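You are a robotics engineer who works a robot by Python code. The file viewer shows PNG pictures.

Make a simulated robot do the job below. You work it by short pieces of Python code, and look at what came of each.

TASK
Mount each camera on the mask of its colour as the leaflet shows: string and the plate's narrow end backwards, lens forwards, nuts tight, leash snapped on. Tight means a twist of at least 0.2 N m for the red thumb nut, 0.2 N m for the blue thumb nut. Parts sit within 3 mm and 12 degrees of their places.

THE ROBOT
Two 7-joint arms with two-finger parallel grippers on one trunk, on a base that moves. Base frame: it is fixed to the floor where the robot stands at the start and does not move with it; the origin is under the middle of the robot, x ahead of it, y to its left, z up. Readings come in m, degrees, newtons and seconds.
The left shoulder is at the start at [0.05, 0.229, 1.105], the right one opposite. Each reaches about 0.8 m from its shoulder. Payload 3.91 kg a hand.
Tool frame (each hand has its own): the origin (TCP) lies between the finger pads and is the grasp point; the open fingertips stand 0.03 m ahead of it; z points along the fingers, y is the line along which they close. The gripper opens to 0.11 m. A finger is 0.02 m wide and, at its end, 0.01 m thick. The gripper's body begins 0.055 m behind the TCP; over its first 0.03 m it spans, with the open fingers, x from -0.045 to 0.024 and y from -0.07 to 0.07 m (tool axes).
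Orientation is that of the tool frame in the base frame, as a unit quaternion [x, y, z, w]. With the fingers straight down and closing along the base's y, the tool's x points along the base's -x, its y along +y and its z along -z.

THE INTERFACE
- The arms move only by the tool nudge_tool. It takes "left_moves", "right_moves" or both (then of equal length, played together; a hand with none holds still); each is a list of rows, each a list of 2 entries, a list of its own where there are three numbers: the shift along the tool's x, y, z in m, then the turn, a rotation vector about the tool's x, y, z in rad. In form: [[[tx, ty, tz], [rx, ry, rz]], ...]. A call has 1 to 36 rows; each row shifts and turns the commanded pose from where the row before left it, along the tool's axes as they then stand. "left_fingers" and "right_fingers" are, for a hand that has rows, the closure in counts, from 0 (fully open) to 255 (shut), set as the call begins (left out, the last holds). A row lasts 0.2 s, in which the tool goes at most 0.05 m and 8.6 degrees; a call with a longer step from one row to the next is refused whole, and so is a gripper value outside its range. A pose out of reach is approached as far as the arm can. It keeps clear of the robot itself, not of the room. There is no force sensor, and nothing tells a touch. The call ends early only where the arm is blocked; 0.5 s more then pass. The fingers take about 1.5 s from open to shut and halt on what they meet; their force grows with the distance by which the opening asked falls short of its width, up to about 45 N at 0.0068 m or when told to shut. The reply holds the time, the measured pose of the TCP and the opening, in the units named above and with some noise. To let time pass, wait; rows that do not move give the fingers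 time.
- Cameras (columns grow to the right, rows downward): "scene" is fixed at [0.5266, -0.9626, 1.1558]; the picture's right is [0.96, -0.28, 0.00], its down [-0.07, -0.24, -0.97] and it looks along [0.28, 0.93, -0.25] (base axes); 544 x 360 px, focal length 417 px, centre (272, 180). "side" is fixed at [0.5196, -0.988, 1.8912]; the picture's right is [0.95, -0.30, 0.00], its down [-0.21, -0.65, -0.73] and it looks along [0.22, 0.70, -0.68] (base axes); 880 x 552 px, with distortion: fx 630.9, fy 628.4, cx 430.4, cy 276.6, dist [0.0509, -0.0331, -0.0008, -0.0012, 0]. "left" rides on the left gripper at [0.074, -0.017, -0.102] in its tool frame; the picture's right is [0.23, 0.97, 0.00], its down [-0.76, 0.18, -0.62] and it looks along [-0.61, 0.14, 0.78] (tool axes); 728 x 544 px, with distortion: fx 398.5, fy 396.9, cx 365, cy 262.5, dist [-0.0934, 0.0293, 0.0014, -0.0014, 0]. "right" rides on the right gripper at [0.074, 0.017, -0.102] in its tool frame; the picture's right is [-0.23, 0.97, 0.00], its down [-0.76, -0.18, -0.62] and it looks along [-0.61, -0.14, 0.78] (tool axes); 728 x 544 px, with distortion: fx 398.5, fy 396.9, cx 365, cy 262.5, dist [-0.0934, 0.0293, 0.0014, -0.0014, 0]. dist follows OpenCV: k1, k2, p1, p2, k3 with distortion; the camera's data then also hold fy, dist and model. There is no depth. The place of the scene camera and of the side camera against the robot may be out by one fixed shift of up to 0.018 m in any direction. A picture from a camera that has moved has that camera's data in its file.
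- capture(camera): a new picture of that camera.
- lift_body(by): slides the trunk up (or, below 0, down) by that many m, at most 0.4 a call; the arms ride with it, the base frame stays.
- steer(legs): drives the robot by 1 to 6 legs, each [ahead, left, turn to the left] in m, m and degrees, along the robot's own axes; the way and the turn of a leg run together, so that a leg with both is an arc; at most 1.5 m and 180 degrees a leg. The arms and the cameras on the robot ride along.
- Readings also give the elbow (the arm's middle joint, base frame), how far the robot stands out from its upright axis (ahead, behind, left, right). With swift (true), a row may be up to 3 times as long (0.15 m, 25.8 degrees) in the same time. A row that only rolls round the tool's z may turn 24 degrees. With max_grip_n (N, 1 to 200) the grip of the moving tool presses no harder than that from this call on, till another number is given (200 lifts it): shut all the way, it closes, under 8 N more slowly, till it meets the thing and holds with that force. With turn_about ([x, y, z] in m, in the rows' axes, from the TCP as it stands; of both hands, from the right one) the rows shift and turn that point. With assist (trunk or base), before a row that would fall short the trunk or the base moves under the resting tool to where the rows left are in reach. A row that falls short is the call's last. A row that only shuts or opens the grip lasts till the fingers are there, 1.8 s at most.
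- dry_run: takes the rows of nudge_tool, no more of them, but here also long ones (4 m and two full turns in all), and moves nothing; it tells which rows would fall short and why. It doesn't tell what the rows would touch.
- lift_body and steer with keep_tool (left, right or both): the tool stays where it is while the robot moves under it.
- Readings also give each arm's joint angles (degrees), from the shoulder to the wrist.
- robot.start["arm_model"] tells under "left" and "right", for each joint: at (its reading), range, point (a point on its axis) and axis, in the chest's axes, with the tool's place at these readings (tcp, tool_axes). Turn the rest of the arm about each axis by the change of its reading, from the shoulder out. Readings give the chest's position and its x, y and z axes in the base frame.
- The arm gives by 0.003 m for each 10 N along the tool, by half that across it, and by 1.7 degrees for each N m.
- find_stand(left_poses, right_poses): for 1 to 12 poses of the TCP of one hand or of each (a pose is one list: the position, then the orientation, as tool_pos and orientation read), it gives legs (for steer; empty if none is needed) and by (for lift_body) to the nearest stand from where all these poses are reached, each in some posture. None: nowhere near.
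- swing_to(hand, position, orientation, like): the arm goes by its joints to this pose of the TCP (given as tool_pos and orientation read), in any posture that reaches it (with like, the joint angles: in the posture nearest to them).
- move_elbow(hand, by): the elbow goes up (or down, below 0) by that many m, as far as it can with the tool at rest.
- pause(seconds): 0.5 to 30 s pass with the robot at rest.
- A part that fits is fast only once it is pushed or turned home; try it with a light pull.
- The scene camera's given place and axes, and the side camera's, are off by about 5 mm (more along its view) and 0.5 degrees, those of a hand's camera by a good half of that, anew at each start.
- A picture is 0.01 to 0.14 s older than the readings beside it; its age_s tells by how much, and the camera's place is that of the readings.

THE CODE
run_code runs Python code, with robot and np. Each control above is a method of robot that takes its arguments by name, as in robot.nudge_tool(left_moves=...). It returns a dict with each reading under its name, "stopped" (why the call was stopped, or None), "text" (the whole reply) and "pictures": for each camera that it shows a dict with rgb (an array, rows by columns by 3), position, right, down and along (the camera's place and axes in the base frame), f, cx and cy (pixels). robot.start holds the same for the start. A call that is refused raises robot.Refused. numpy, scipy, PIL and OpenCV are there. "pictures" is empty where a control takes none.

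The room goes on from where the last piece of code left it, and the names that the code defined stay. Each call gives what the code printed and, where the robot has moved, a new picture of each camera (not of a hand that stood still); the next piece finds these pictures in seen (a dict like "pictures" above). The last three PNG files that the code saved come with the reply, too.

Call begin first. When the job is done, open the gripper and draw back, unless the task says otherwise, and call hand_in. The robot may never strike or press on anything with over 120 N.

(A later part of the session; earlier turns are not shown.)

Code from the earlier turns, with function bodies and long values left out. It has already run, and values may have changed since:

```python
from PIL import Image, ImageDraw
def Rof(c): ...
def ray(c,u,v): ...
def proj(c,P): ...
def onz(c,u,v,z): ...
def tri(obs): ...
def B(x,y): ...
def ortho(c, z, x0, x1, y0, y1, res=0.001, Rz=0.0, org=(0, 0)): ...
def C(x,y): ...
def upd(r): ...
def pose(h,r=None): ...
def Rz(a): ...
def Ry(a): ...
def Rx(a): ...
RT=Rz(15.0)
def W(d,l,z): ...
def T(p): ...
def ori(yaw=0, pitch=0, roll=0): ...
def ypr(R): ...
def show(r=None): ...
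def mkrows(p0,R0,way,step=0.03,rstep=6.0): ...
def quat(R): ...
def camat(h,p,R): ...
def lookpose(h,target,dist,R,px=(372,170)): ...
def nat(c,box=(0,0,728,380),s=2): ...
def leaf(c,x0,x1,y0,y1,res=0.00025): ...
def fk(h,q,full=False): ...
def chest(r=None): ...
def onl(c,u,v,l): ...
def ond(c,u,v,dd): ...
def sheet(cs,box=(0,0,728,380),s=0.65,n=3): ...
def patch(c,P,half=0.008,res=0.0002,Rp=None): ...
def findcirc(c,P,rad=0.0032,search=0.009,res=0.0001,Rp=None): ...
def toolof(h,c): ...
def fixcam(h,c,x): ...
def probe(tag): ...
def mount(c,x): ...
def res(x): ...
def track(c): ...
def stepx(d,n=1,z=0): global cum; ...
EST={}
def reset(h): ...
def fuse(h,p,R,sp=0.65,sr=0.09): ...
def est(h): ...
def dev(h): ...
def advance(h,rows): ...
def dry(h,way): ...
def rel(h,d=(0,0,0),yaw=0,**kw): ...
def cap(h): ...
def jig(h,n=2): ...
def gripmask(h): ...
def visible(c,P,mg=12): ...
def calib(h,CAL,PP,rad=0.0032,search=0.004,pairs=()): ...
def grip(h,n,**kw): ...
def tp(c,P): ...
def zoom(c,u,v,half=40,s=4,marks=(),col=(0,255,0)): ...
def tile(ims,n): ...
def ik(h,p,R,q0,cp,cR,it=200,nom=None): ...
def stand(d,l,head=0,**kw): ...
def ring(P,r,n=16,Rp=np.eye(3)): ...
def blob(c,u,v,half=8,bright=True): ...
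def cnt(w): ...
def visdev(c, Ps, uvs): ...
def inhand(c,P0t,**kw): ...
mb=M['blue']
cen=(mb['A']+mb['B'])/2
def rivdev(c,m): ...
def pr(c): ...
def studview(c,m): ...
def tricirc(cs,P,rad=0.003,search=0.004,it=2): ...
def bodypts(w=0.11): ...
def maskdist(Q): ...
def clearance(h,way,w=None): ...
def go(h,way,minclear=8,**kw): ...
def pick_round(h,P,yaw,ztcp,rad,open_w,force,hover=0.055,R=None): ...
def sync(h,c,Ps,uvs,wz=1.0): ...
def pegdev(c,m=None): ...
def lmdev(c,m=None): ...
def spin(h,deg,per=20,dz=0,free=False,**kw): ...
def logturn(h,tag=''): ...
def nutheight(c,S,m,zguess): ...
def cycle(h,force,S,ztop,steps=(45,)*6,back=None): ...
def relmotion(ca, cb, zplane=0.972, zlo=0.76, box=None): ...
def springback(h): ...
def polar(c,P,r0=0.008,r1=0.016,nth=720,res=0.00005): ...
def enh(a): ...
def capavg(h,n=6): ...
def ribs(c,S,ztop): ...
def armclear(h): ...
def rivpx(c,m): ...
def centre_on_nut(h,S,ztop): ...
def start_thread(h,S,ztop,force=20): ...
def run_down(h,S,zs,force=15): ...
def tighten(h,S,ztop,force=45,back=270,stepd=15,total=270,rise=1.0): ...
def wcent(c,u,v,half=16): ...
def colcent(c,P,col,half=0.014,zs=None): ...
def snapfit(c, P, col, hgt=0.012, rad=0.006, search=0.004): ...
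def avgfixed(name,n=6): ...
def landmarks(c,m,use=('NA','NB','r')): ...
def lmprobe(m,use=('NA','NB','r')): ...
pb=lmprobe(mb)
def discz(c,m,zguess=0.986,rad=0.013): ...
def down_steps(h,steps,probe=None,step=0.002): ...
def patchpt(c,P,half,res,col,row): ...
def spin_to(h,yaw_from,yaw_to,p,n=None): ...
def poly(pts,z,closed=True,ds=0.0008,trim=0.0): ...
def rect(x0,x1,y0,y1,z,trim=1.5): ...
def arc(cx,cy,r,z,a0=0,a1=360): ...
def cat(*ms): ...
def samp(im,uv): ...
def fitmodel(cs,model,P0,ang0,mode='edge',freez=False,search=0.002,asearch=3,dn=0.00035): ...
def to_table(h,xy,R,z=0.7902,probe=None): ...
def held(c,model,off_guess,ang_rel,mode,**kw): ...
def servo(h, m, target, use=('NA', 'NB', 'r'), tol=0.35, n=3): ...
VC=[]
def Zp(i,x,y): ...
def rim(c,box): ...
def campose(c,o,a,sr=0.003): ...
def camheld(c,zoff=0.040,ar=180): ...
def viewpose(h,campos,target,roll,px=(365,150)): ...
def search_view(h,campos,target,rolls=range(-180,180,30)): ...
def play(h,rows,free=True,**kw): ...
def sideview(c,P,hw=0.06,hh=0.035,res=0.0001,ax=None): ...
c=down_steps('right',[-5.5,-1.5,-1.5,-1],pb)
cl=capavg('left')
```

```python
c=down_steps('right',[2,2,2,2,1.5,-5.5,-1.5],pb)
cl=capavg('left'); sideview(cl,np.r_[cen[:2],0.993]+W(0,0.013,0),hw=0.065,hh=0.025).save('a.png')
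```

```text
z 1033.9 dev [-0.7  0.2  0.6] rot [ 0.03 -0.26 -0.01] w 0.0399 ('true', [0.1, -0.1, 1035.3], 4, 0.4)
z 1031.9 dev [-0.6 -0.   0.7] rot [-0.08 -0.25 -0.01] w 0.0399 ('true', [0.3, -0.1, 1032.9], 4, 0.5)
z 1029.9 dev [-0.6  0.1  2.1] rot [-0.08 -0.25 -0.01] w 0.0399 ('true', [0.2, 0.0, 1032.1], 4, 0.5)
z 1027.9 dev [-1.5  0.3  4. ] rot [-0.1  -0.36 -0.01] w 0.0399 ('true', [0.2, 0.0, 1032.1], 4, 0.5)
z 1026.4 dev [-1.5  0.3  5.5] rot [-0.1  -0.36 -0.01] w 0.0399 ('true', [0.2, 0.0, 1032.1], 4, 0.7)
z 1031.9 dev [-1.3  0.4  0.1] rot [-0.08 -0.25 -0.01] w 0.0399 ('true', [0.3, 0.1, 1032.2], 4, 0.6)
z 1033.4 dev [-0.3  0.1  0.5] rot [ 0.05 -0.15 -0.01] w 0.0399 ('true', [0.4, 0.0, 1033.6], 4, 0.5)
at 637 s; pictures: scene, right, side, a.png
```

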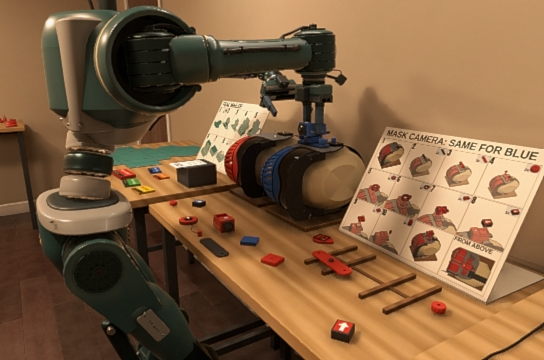

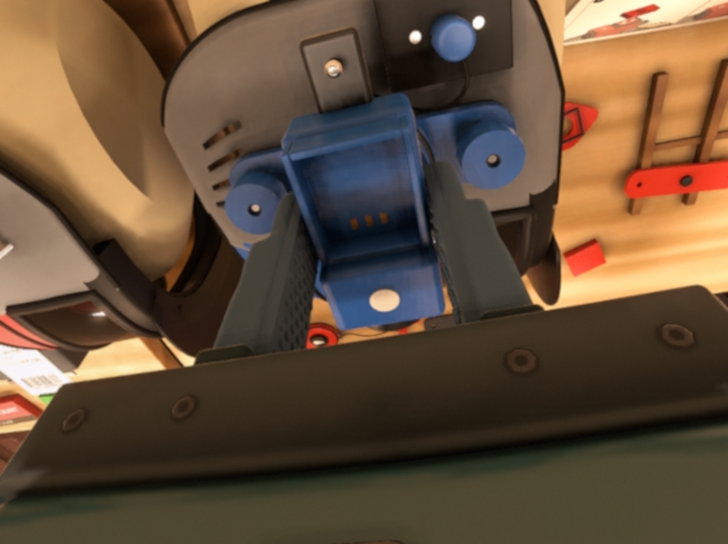

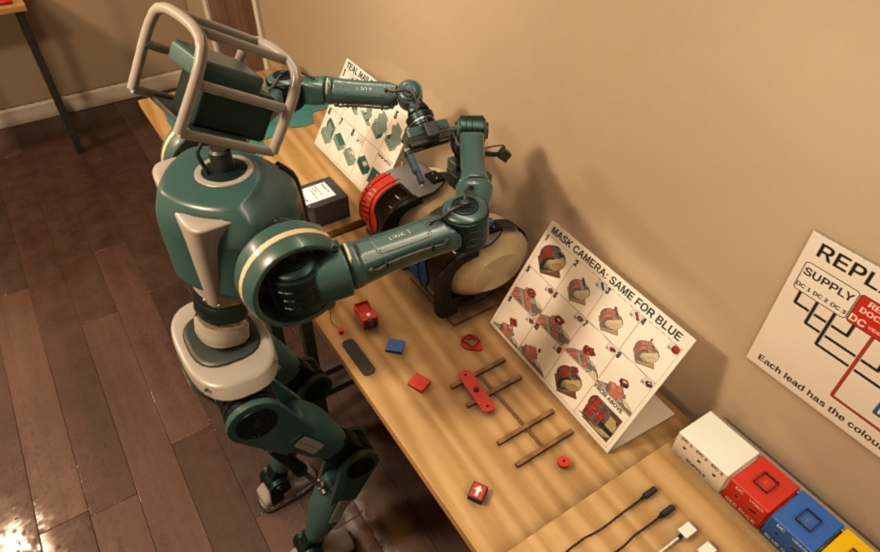

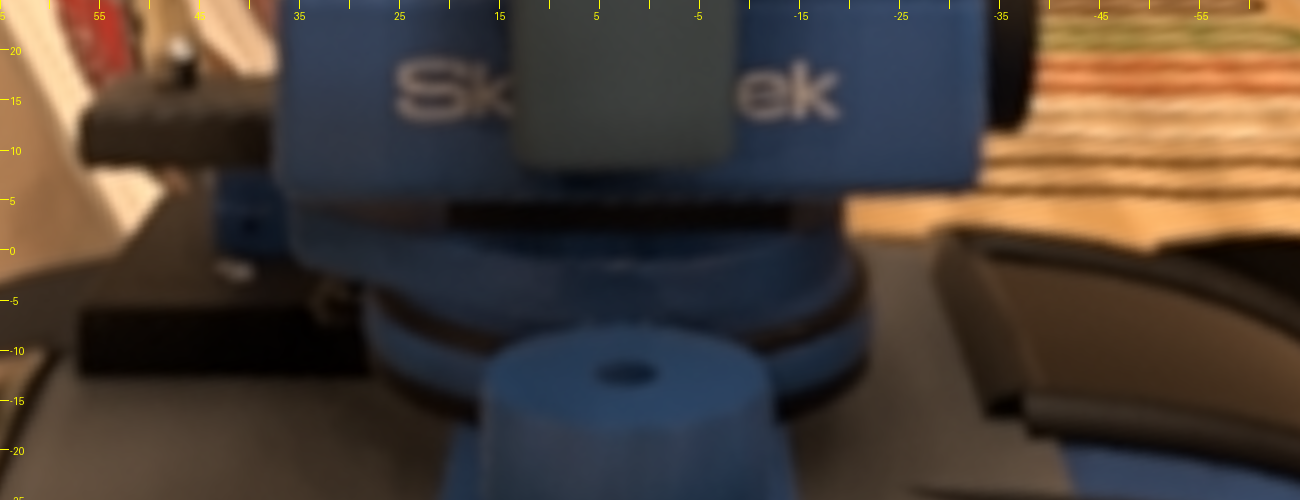

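```python
rel('right',(0,0,25),step=0.005); upd(robot.pause(seconds=1)); c=jig('right',1); print(pb(c)); t_,a_,vs=camheld(c)
cl=capavg('left'); sideview(cl,np.r_[cen[:2],1.005]+W(0,0.013,0),hw=0.065,hh=0.035).save('a.png')
```

```text
right cmd [ 968.8 -135.2 1058.4] [-179.59    0.04   -0.19] dev [-0.1 -0.3  0. ] [ 0.02 -0.18 -0.01] w 0.0399 q [96, 11, -87, 67, -86, 96, 56]
('true', [0.4, -0.7, 1059.5], 4, 0.6)
in hand [-0.26  0.16 40.  ] 179.71 L 70.0
at 641 s; pictures: scene, right, side, a.png
```

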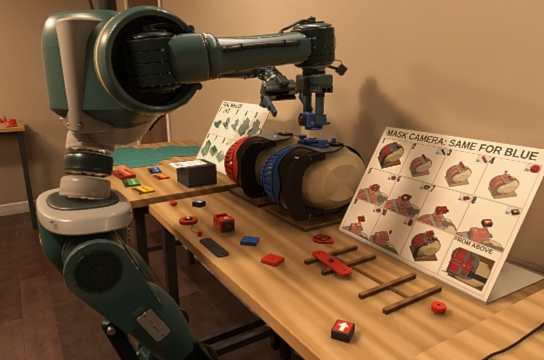

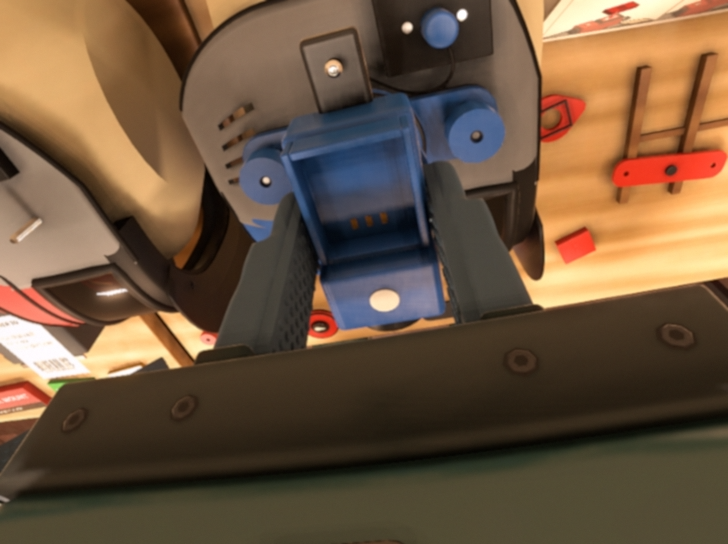

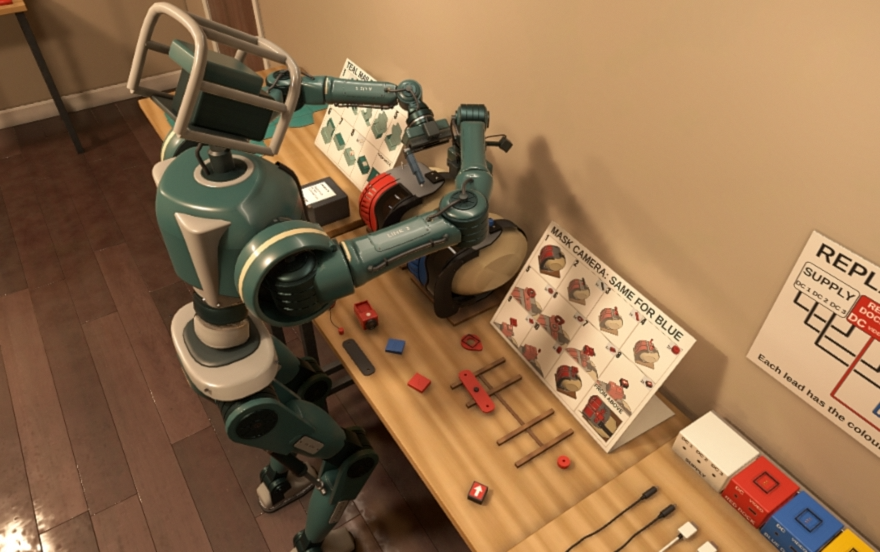

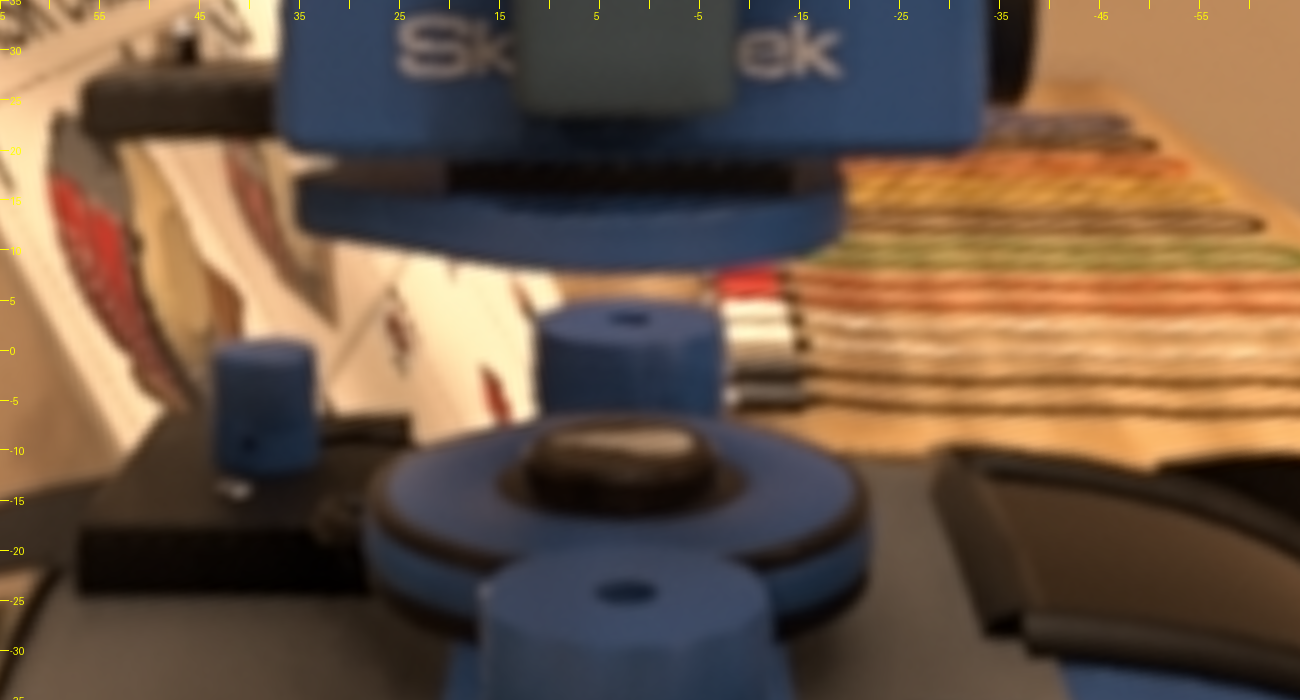

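```python
go('right',(np.r_[cen[:2],0]+W(0.0006,-0.0003,1.040),ori(-179.3)),step=0.006); jig('right',1)
c=servo('right',mb,np.r_[cen[:2],0]+W(0.0005,-0.0003,1.0385))
c=down_steps('right',[2,2,2,2,2,2,1.5],pb); upd(robot.pause(seconds=1))
zt=1000*EST['right']['p'][2]; dz=dev('right')[0][2]; print(zt,dz)
```

```text
right cmd [ 968.1 -135.6 1040.2] [-179.26   -0.     -0.02] dev [-1.2 -0.1  1.1] [ 0.1  -0.01  0.24] w 0.0399 q [94, 12, -88, 68, -87, 94, 56]
servo err [ 0.36 -0.08 -3.13] 4 0.6
servo err [-0.27  0.32  0.31] 4 0.6
servo err [-0.3   0.37  0.5 ] 4 0.6
z 1035.4 dev [ 0.2 -0.3 -0.3] rot [ 0.04 -0.01  0.06] w 0.0399 ('true', [0.3, -0.3, 1035.8], 4, 0.5)
z 1033.4 dev [ 0.3 -1.4  0.8] rot [ 0.04 -0.01  0.06] w 0.0399 ('true', [0.4, -0.2, 1034.1], 4, 0.6)
z 1031.4 dev [0.4 0.2 0.9] rot [ 0.04 -0.01  0.06] w 0.0399 ('true', [0.5, -0.2, 1032.2], 4, 0.5)
z 1029.4 dev [-0.3  0.3  3. ] rot [ 0.04 -0.01  0.06] w 0.0399 ('true', [0.4, -0.2, 1032.0], 4, 0.6)
z 1027.4 dev [-0.4  0.3  5. ] rot [ 0.04 -0.01  0.06] w 0.0399 ('true', [0.4, -0.1, 1032.0], 4, 0.6)
z 1025.4 dev [-0.6  0.7  7.3] rot [ 0.14 -0.14  0.18] w 0.0399 ('true', [0.3, -0.1, 1031.9], 4, 0.5)
z 1023.9 dev [-0.6  0.8  8.7] rot [ 0.14 -0.14  0.06] w 0.0399 ('true', [0.3, -0.1, 1031.9], 4, 0.6)
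1023.9363997581456 8.163600241854363
at 649 s; pictures: scene, right, side
```

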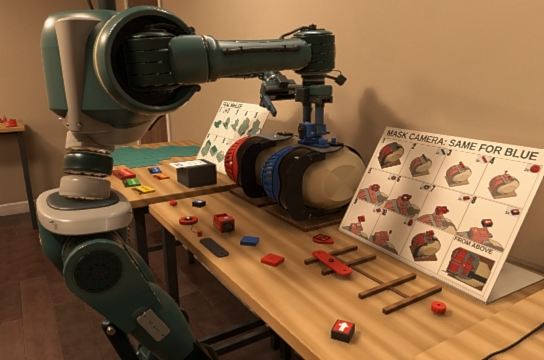

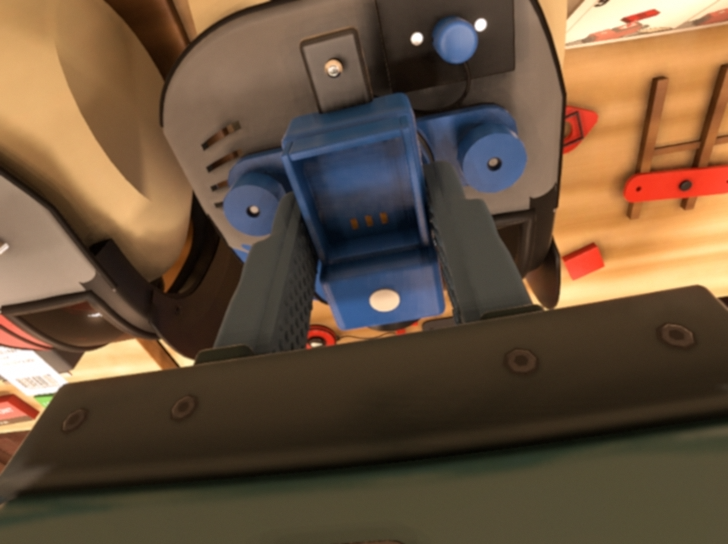

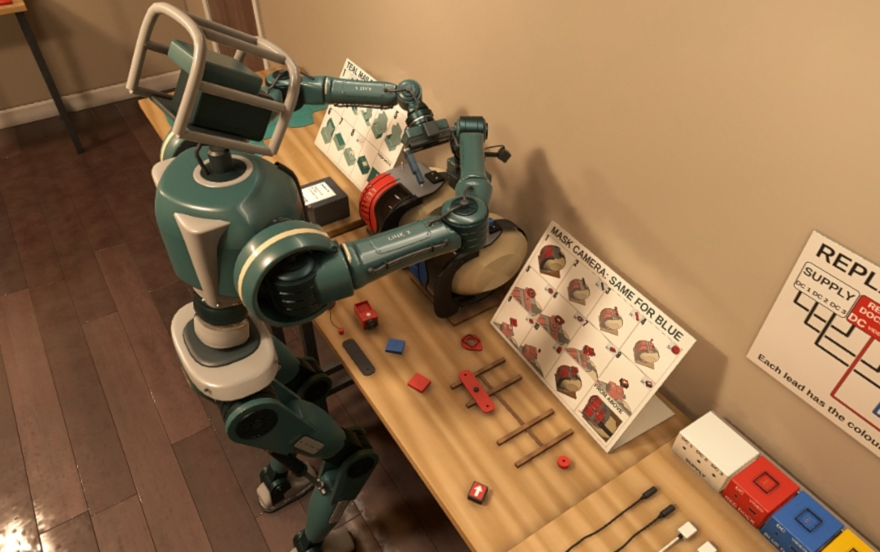

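```python
c=down_steps('right',[-7.3,-1.2,-1.0],pb)
```

```text
z 1031.2 dev [-0.  0.  1.] rot [0.06 0.1  0.06] w 0.0399 ('true', [0.5, 0.0, 1032.2], 4, 0.5)
z 1032.4 dev [-0.  -0.   0.3] rot [0.06 0.1  0.06] w 0.0399 ('true', [0.5, -0.1, 1032.6], 4, 0.5)
z 1033.4 dev [-0.5 -0.1 -0.9] rot [0.06 0.1  0.06] w 0.0399 ('true', [-0.2, 0.2, 1033.7], 4, 0.5)
at 652 s; pictures: scene, side
```

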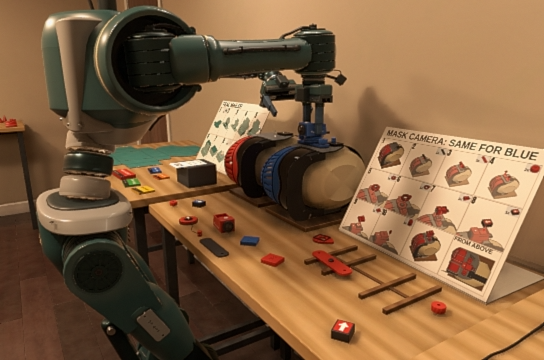

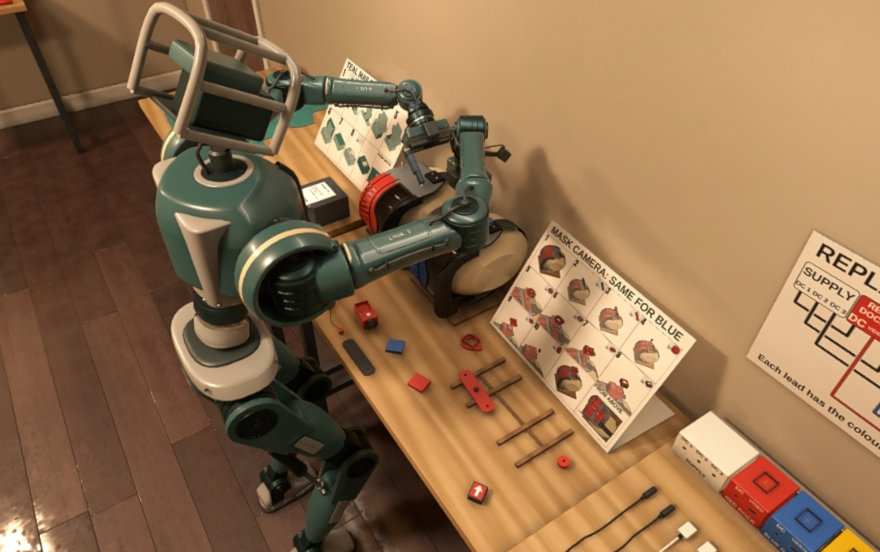

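```python
c=down_steps('right',[2.5],pb)
print(grip('right',cnt(0.0435))); 
c=down_steps('right',[5,3,2,1.5,1.5,1.5,1.5],lambda c:(pb(c),(1000*T(campose(c,np.r_[cen[:2],0.9922],0.5)[0]-cen*[1,1,0])).round(1)))
cl=capavg('left'); sideview(cl,np.r_[cen[:2],0.993]+W(0,0.013,0),hw=0.065,hh=0.025).save('a.png')
```

```text
z 1030.9 dev [-0.3  0.6  0.8] rot [ 0.04 -0.01  0.18] w 0.0399 ('true', [-0.3, 0.2, 1032.2], 4, 0.5)
0.0435
z 1025.9 dev [-1.  -1.  -0.3] rot [ 0.04 -0.01  0.06] w 0.0435 (('true', [-0.7, -0.7, 1026.1], 4, 0.6), array([ -0.4,   0.3, 992.2]))
z 1022.9 dev [ 0.4 -0.8 -0.5] rot [ 0.04 -0.01  0.18] w 0.0435 (('true', [0.6, -0.5, 1023.2], 4, 0.6), array([ -0.1,   0.2, 992.2]))
z 1020.9 dev [-0.3  0.3  0.3] rot [ 0.16 -0.03  0.06] w 0.0435 (('true', [-0.4, 0.2, 1021.9], 4, 0.5), array([  0.2,   0.5, 992.2]))
z 1019.4 dev [-0.3  0.2  1.7] rot [ 0.16 -0.03  0.06] w 0.0435 (('true', [-0.4, 0.2, 1021.8], 4, 0.5), array([  0.2,   0.4, 992.2]))
z 1017.9 dev [ 0.1 -0.3  4. ] rot [ 0.14 -0.14  0.06] w 0.0435 (('true', [0.0, -0.3, 1022.2], 4, 0.5), array([  0.1,  -0. , 992.2]))
z 1016.4 dev [ 0.1 -0.3  5.5] rot [ 0.14 -0.14  0.06] w 0.0435 (('true', [-0.0, -0.3, 1022.1], 4, 0.5), array([  0.1,  -0. , 992.2]))
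z 1014.9 dev [ 0.1 -0.3  6.9] rot [ 0.11 -0.37  0.06] w 0.0435 (('true', [-0.0, -0.3, 1022.0], 4, 0.4), array([  0.1,  -0. , 992.2]))
at 657 s; pictures: scene, right, side, a.png
```

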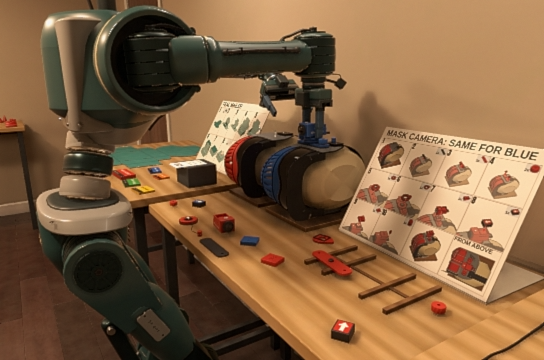

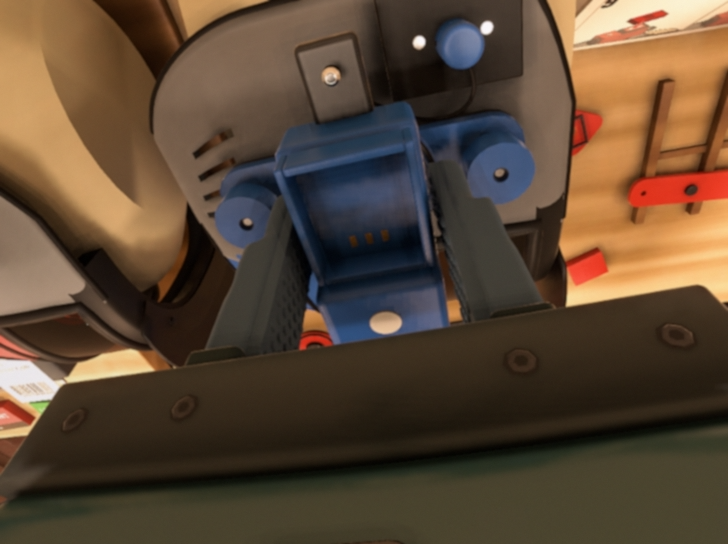

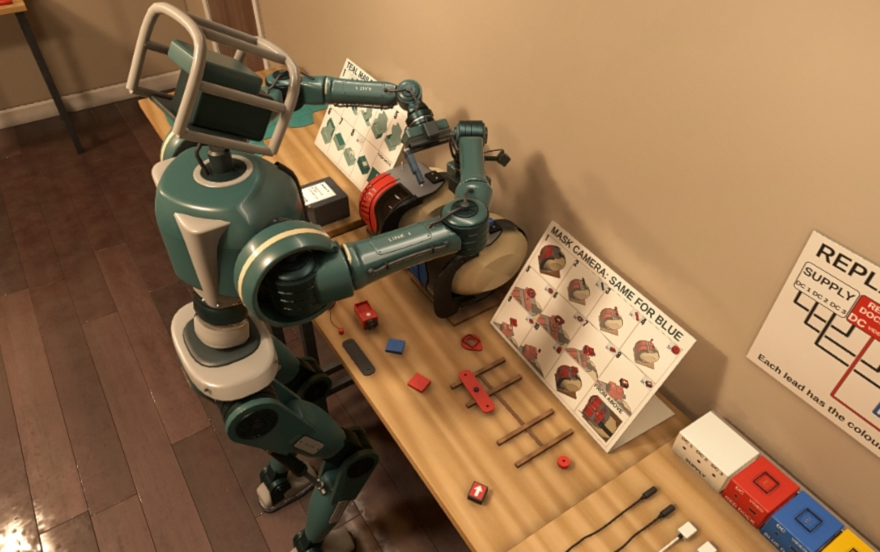

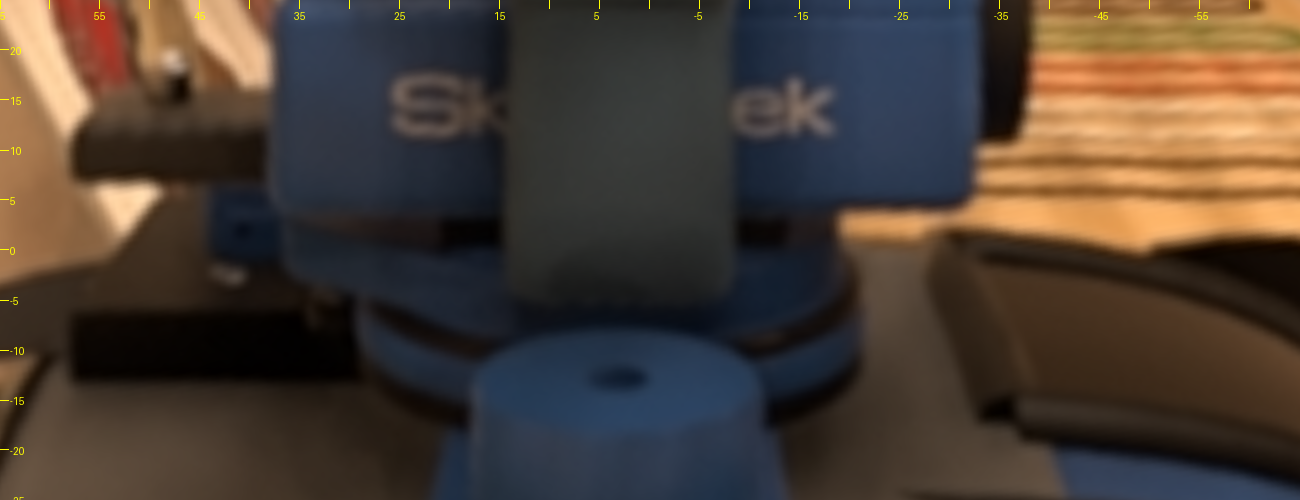

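```python
c=down_steps('right',[-7,-9],pb)
print(grip('right',255,max_grip_n=30)); upd(robot.pause(seconds=0.5)); c=cap('right'); print(pb(c))
c=down_steps('right',[-1,-1.1],pb)
```

```text
z 1021.9 dev [-0.4  0.4 -0.1] rot [-0.06  0.11  0.06] w 0.0435 ('true', [0.5, 0.4, 1022.3], 4, 0.5)
z 1030.9 dev [ 1.   0.8 -1. ] rot [ 0.04 -0.01  0.18] w 0.0435 ('true', [0.2, 0.5, 1030.7], 4, 0.5)
0.0396
('true', [0.3, -0.2, 1030.7], 4, 0.5)
z 1031.9 dev [ 0.4 -0.1 -2.2] rot [ 0.04 -0.01 -0.07] w 0.0396 ('true', [0.2, -0.2, 1030.8], 4, 0.5)
z 1033.0 dev [ 0.4 -0.1 -3.2] rot [-0.07  0.   -0.07] w 0.0396 ('true', [0.3, -0.2, 1030.9], 4, 0.6)
at 662 s; pictures: scene, right, side
```

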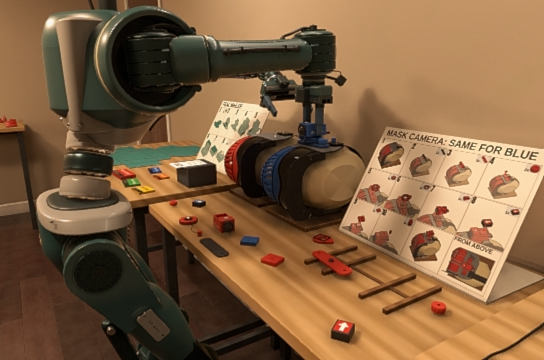

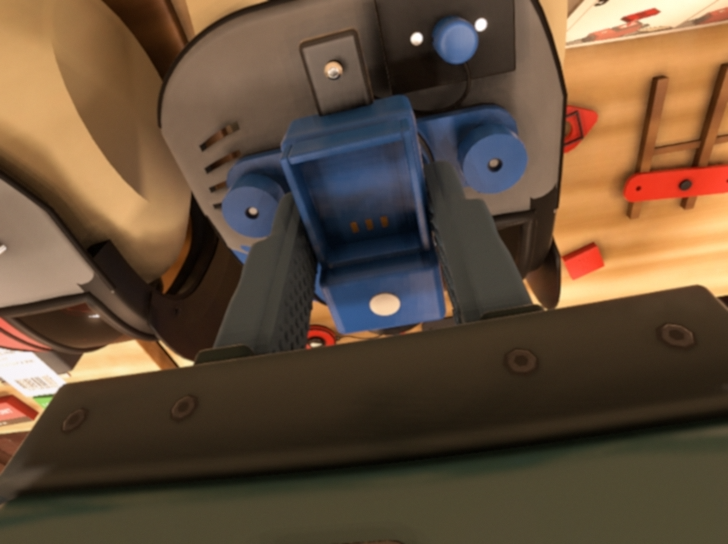

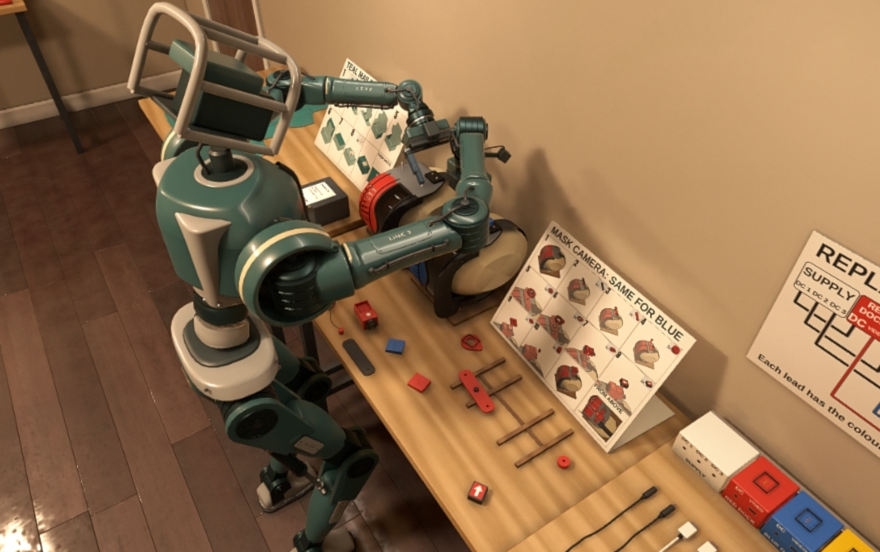

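```python
rel('right',(0,0,-2.2),free=False,quiet=True); grip('right',cnt(0.052))
rel('right',(0,0,20),step=0.008,quiet=True); c=jig('right',1); Ps,uv=landmarks(c,mb); sync('right',c,Ps,uv,0.5)
o,a,L_,vs=campose(c,np.r_[cen[:2],0.9924],0.5); print('camera',1000*T(o-cen*[1,1,0]),a,L_); mb['cam']=(o,a); cmounted=c
go('left',[(W(0.93,0.06,1.12),est('left')[1]),(W(0.76,0.14,1.16),ori(-80,35))],quiet=True)
go('right',[(np.r_[cen[:2],1.10],ori(-179)),(W(0.80,-0.2,1.10),ori(-120))],quiet=True)
stand(0.41,-0.09,20)
```

```text
sync [ 0.33 -0.52  0.61] res px [-0.5  0.4 -0.2 -0.6  0.4  0.3  0.5 -0.1]
camera [ -0.0623  -0.185  992.4   ] 0.5956826446179946 70.3
STOPPED: stopped in leg 2: the robot was blocked (the scanner: something stands in the base's way); the commanded pose is now the measured one
chest [ 0.4114 -0.0916  1.1869] head 6.5 hands [0.714  0.1899 1.16  ] [ 0.7911 -0.1456  1.1006]
Traceback (most recent call last):
  File "code106", line 7, in <module>
    stand(0.41,-0.09,20)
    ~~~~~^^^^^^^^^^^^^^^
  File "code22", line 9, in stand
    if r.get('stopped'): raise RuntimeError('steer stopped')
                         ^^^^^^^^^^^^^^^^^^^^^^^^^^^^^^^^^^^
RuntimeError: steer stopped
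at 675 s; pictures: scene, right, left, side
```

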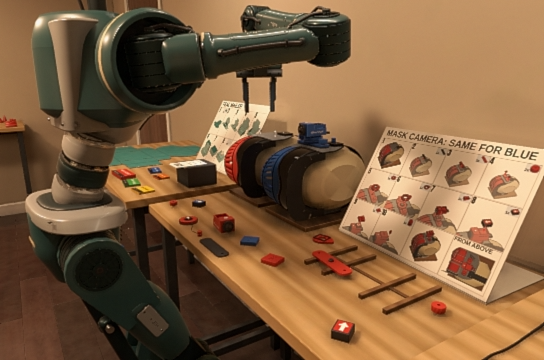

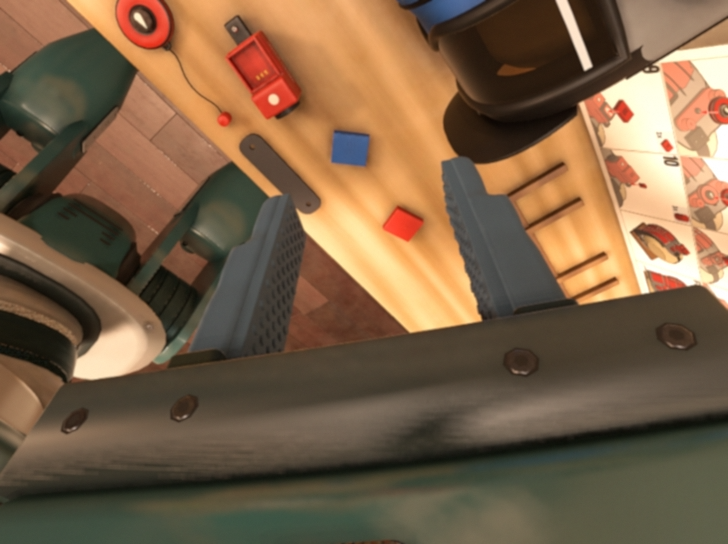

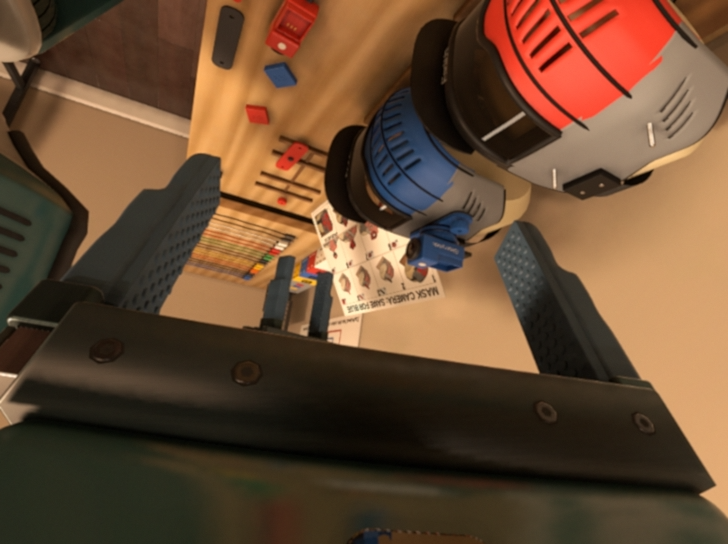

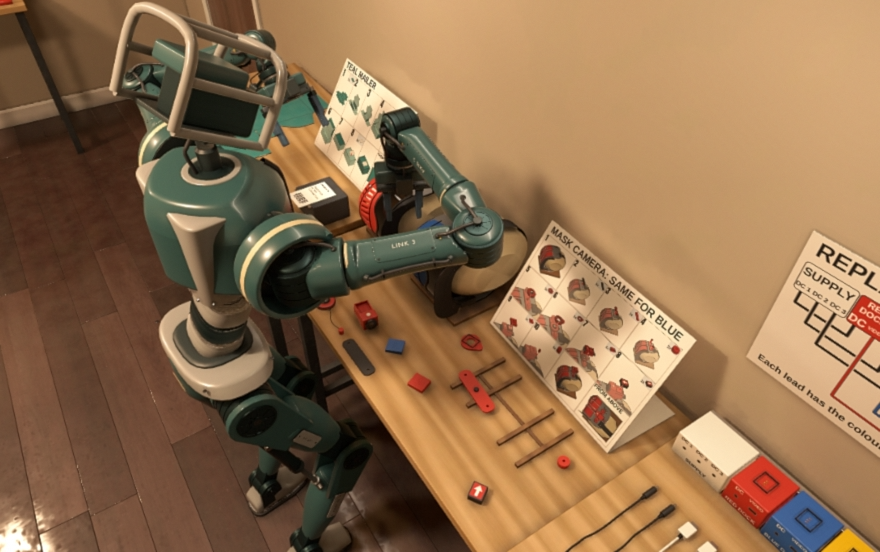

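```python
stand(0.35,-0.09,25); show()
```

```text
chest [ 0.3517 -0.0905  1.1866] head 25.1 hands [0.5474 0.2716 1.1602] [ 0.729  -0.0204  1.1   ]
left T [0.5474 0.2716 1.1602] ypr [-55.19  34.97   0.29] w 0.1099 q [113.3, 83.6, -87.1, 124.8, -52.5, 80.6, 145.8]
right T [ 0.729  -0.0204  1.1   ] ypr [-95.18   0.18   0.15] w 0.0527 q [97.3, 33.5, -78.1, 114.6, -77.7, 102.1, 23.2]
base T [ 0.3527 -0.0878] head 40.3 chest [ 0.3517 -0.0905  1.1866] t 677.2
at 677 s; pictures: scene, right, left, side
```

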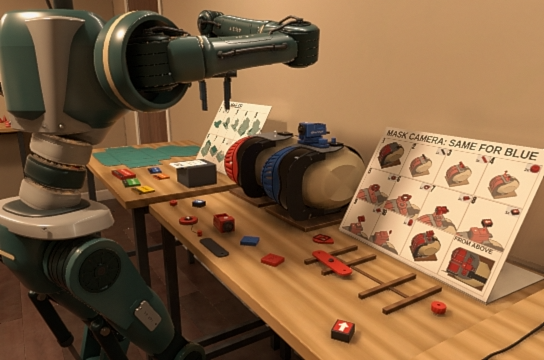

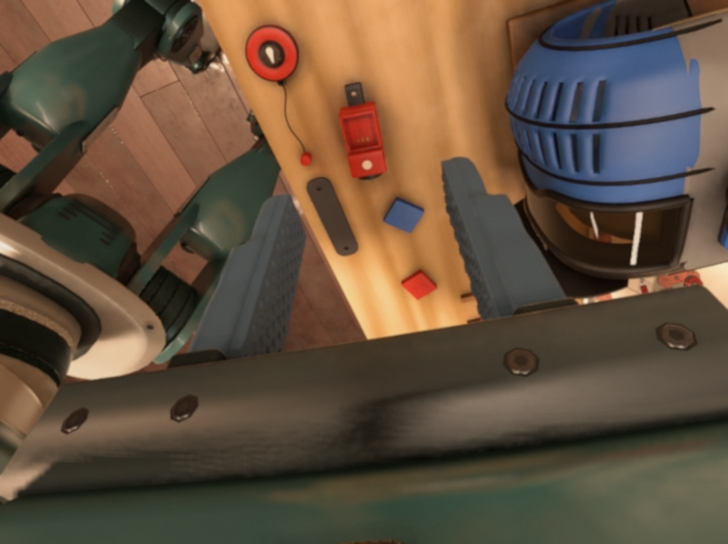

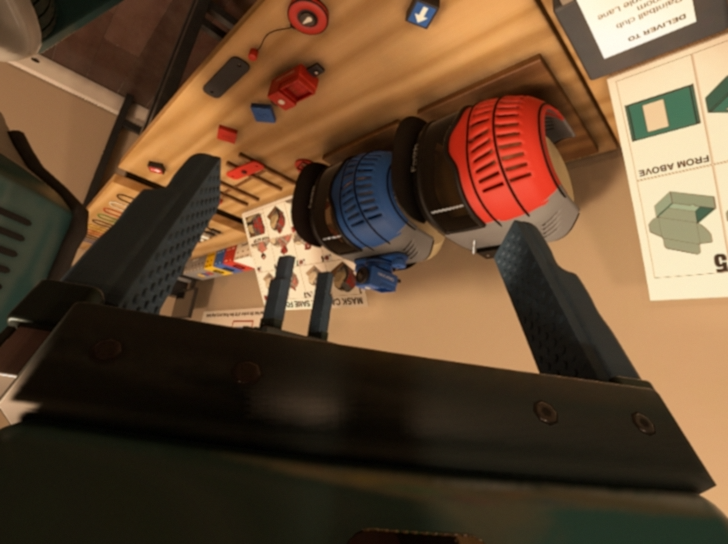

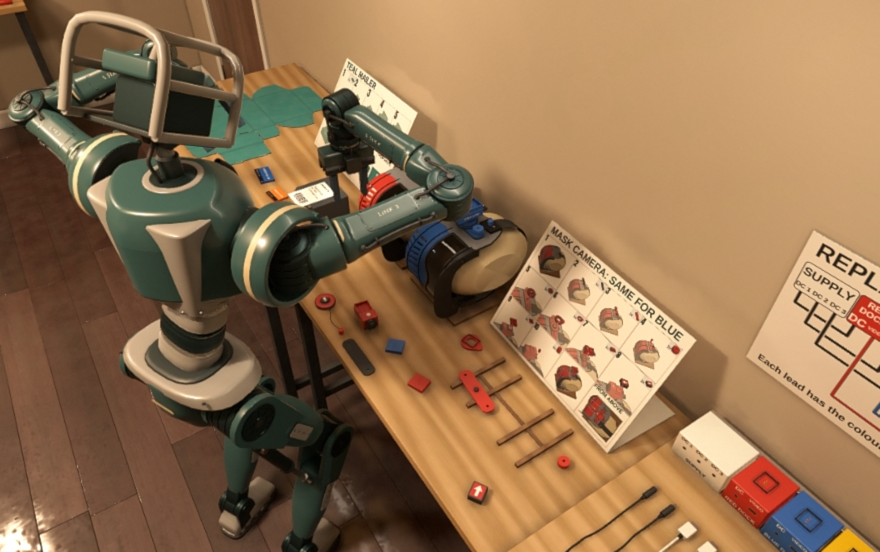

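```python
ar_=tri([(VC[1],540,92),(VC[2],407,283),(VC[3],550,56)])[0]; print(T(ar_))
VBt=[]
for p,R in [((0.72,0.115,0.90),ori(-60)),((0.715,0.125,0.85),ori(-35)),((0.715,0.135,0.85),ori(45))]:
    go('right',(W(*p),R),fingers=cnt(0.07)); cap('right'); VBt.append(jig('right',1))
print(armclear('right'))
tile([Image.fromarray(patch(k,ar_,0.035,0.00014)[0]) for k in (VBt[1],VBt[2],VC[1])],3).save('a.png')
```

```text
[0.7202 0.1275 0.7776]
right cmd [718.9 114.7 899.3] [-59.73   0.12  -0.05] dev [-0.3 -0.1 -0.2] [-0.03 -0.    0.06] w 0.0698 q [79, 10, -94, 89, -101, 84, -15]
right cmd [714.9 125.1 850. ] [-35.11  -0.07  -0.1 ] dev [-0.3  0.2 -0.1] [-0.07  0.19 -0.18] w 0.0698 q [75, 6, -98, 83, -103, 78, -40]
right cmd [714.4 134.6 850.5] [45.2   0.11 -0.16] dev [-0.9 -0.6  0.6] [-0.01 -0.06  0.06] w 0.0698 q [79, 4, -103, 82, -100, 75, -120]
(array([ 0.771, -0.15 ,  1.122]), 118)
at 686 s; pictures: scene, right, side, a.png
```

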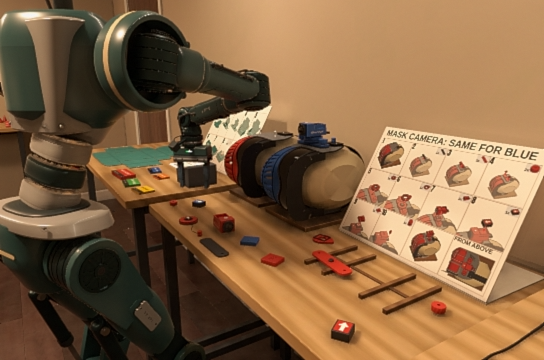

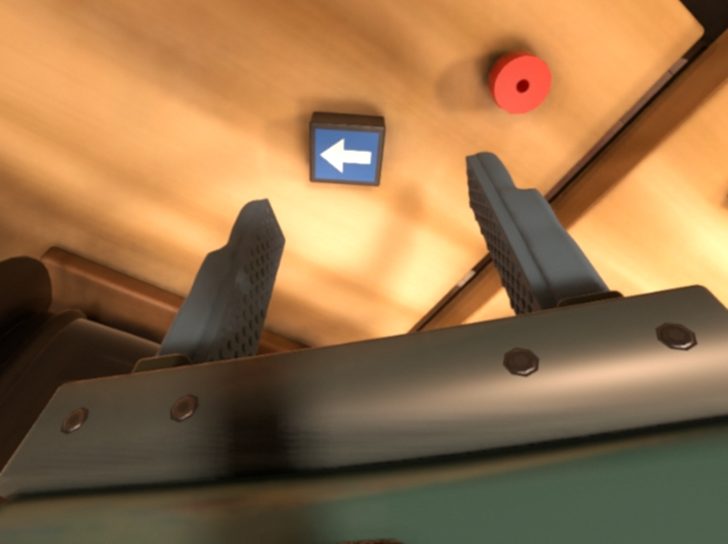

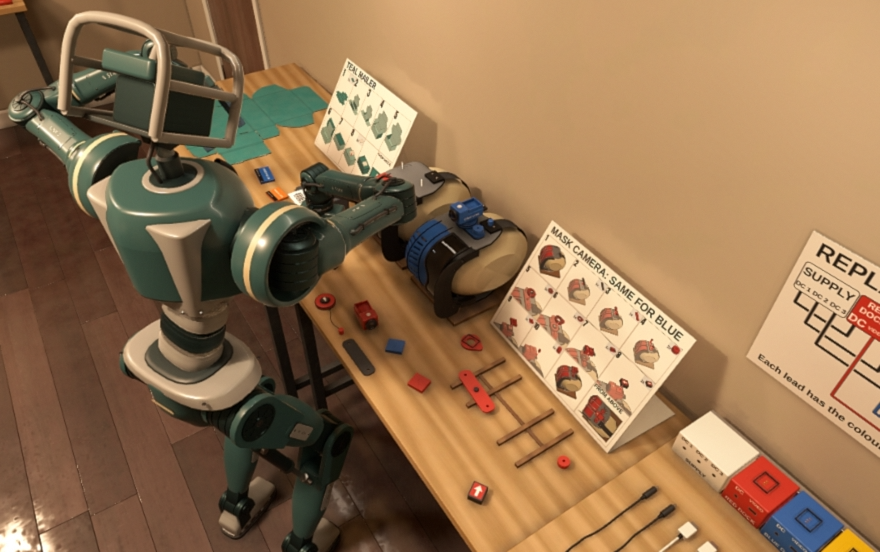

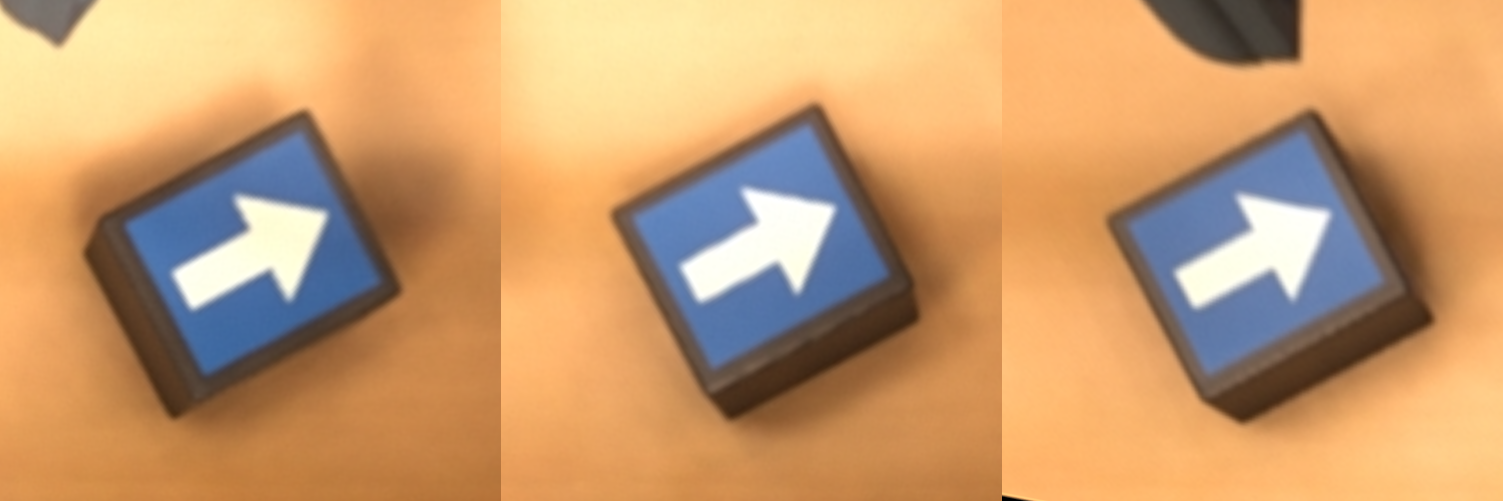

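```python
BAT=cat(rect(-14,14,-12.2,12.2,0,1.5),poly([(12,0),(1.4,8.6),(1.4,3.3),(-11.5,3.3),(-11.5,-3.3),(1.4,-3.3),(1.4,-8.6)],0,trim=1))
ob,ab,vs=fitmodel(VBt+[VC[1]],BAT,ar_,-62.2,freez=True); print(T(ob),ab)
def pick_model(h,model,o,a,yawoff,ztcp,open_w,force,mode='edge',hover=0.03):
    R=ori(a+yawoff); go(h,(np.r_[o[:2],ztcp+hover],R),fingers=cnt(open_w)); c=jig(h,1)
    o,a,v1=fitmodel(c,model,o,a,mode); R=ori(a+yawoff); print('seen',T(o),round(a,2))
    go(h,(np.r_[o[:2],ztcp+0.002],R),step=0.008); c=jig(h,1)
    o,a,v2=fitmodel(c,model,o,a,mode,search=0.0015); print('seen-tcp',(1000*T(o-c['tp'])).round(2))
    go(h,(np.r_[o[:2],ztcp],ori(a+yawoff)),check=False,quiet=True,free=False)
    print('w',grip(h,255,max_grip_n=force)); rel(h,(0,0,5),step=0.0025,quiet=True); rel(h,(0,0,30),step=0.012,quiet=True); c=cap(h)
    t,ar,v3=held(c,model,[0,0,ztcp-o[2]],-yawoff,mode); tile(v1+v3,2).save('a.png'); return t,ar
hb=ob[2]-0.76; print('height',hb)
tb,ab_rel=pick_model('right',BAT,ob,ab,0,ob[2]-0.0065+0.03,0.045,35)
```

```text
[0.7201 0.1268 0.7779] -61.97895239560147
height 0.017935030856580436
right cmd [719.8 126.9 831.7] [-62.24   0.22  -0.01] dev [-0.2  0.1  0.2] [-0.03 -0.02 -0.04] w 0.0445 q [72, 6, -98, 80, -106, 78, -15]
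seen [0.7198 0.1272 0.7779] -62.25
right cmd [719.6 127.5 803.2] [-62.2   -0.09   0.04] dev [-0.5  1.  -0.8] [0.39 0.04 0.18] w 0.0445 q [70, 5, -99, 78, -108, 75, -16]
seen-tcp [  0.95  -0.34 -25.36]
w 0.0288
in hand [ 0.58  0.21 23.5 ] angle 0.05
at 697 s; pictures: scene, right, side, a.png
```

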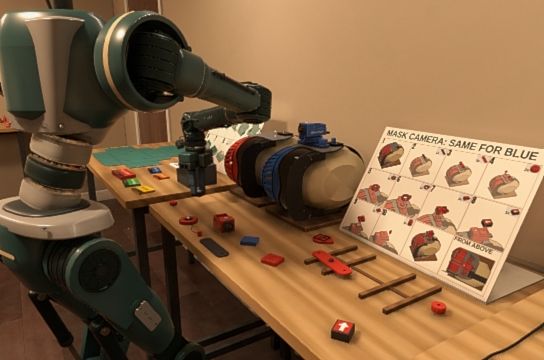

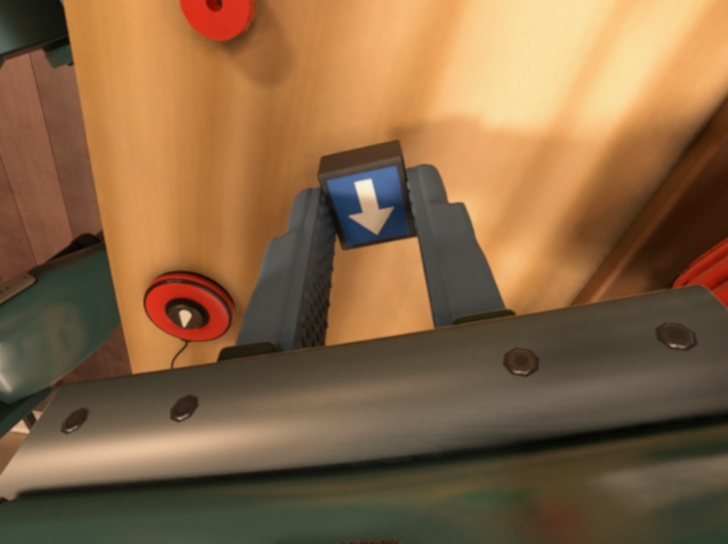

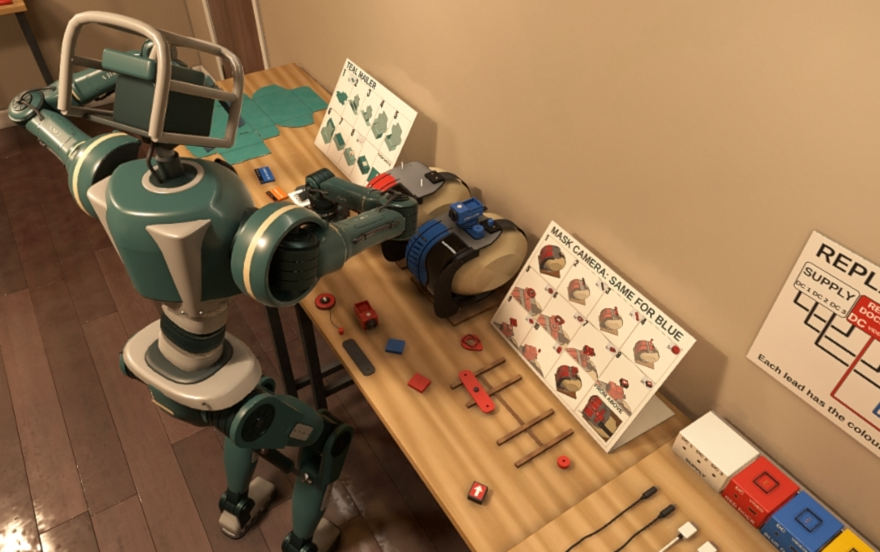

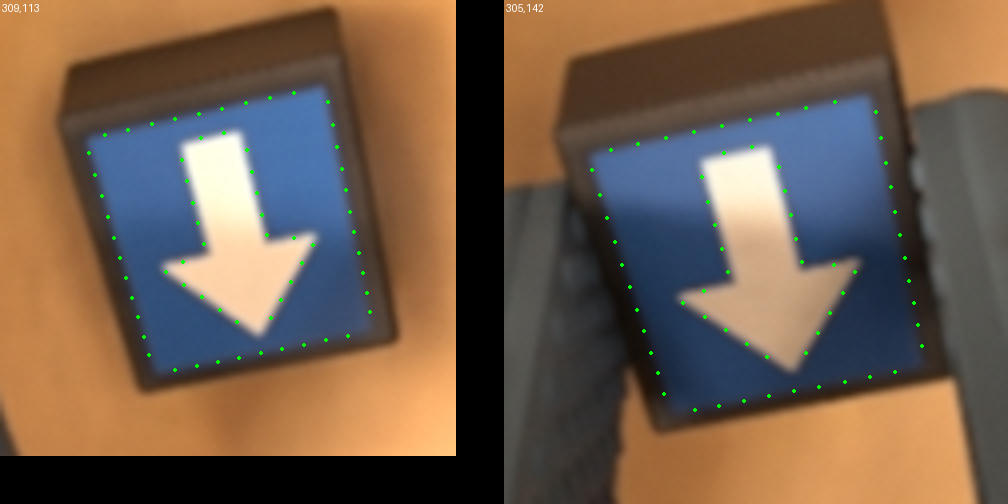

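```python
def bay(o,a,x=0.01375): return o+RT@Rz(a)@np.array([x,0,0])
o,a=mb['cam']; R=ori(a-180-ab_rel); TG=np.r_[(bay(o,a)-R@tb)[:2],0]
go('right',[(W(0.72,0.11,0.98),ori(-70)),(W(0.78,0.0,1.11),ori(-120)),(TG+[0,0,1.115],R)],step=0.035)
go('right',(TG+[0,0,1.075],R),step=0.012); c=jig('right',1); print(pb(c))
def bayerr(c,m,t):
    o,a,L,vs=campose(c,*m['cam']); e=1000*T(bay(o,a)-(c['tp']+c['tR']@t)); return e[:2].round(2),round(a,2),L
print(bayerr(c,mb,tb)); tb2,a2,vs=held(c,BAT,tb,ab_rel,'edge')
```

```text
right cmd [ 983.  -135.7 1115.9] [-179.27   -0.09    0.12] dev [ 0.2 -0.   0.1] [-0.01 -0.    0.01] w 0.0288 q [100, 43, -84, 70, -88, 104, 52]
right cmd [ 980.9 -135.  1074.3] [-179.59    0.11   -0.07] dev [ 0.1  0.1 -0.6] [ 0.07  0.1  -0.13] w 0.0288 q [95, 45, -85, 73, -89, 100, 54]
('true', [12.0, 0.1, 1075.2], 4, 0.9)
(array([ 1.79, -0.24]), np.float64(0.69), np.float64(69.9))
in hand [ 0.66  0.18 23.5 ] angle 0.16
at 704 s; pictures: scene, right, side
```

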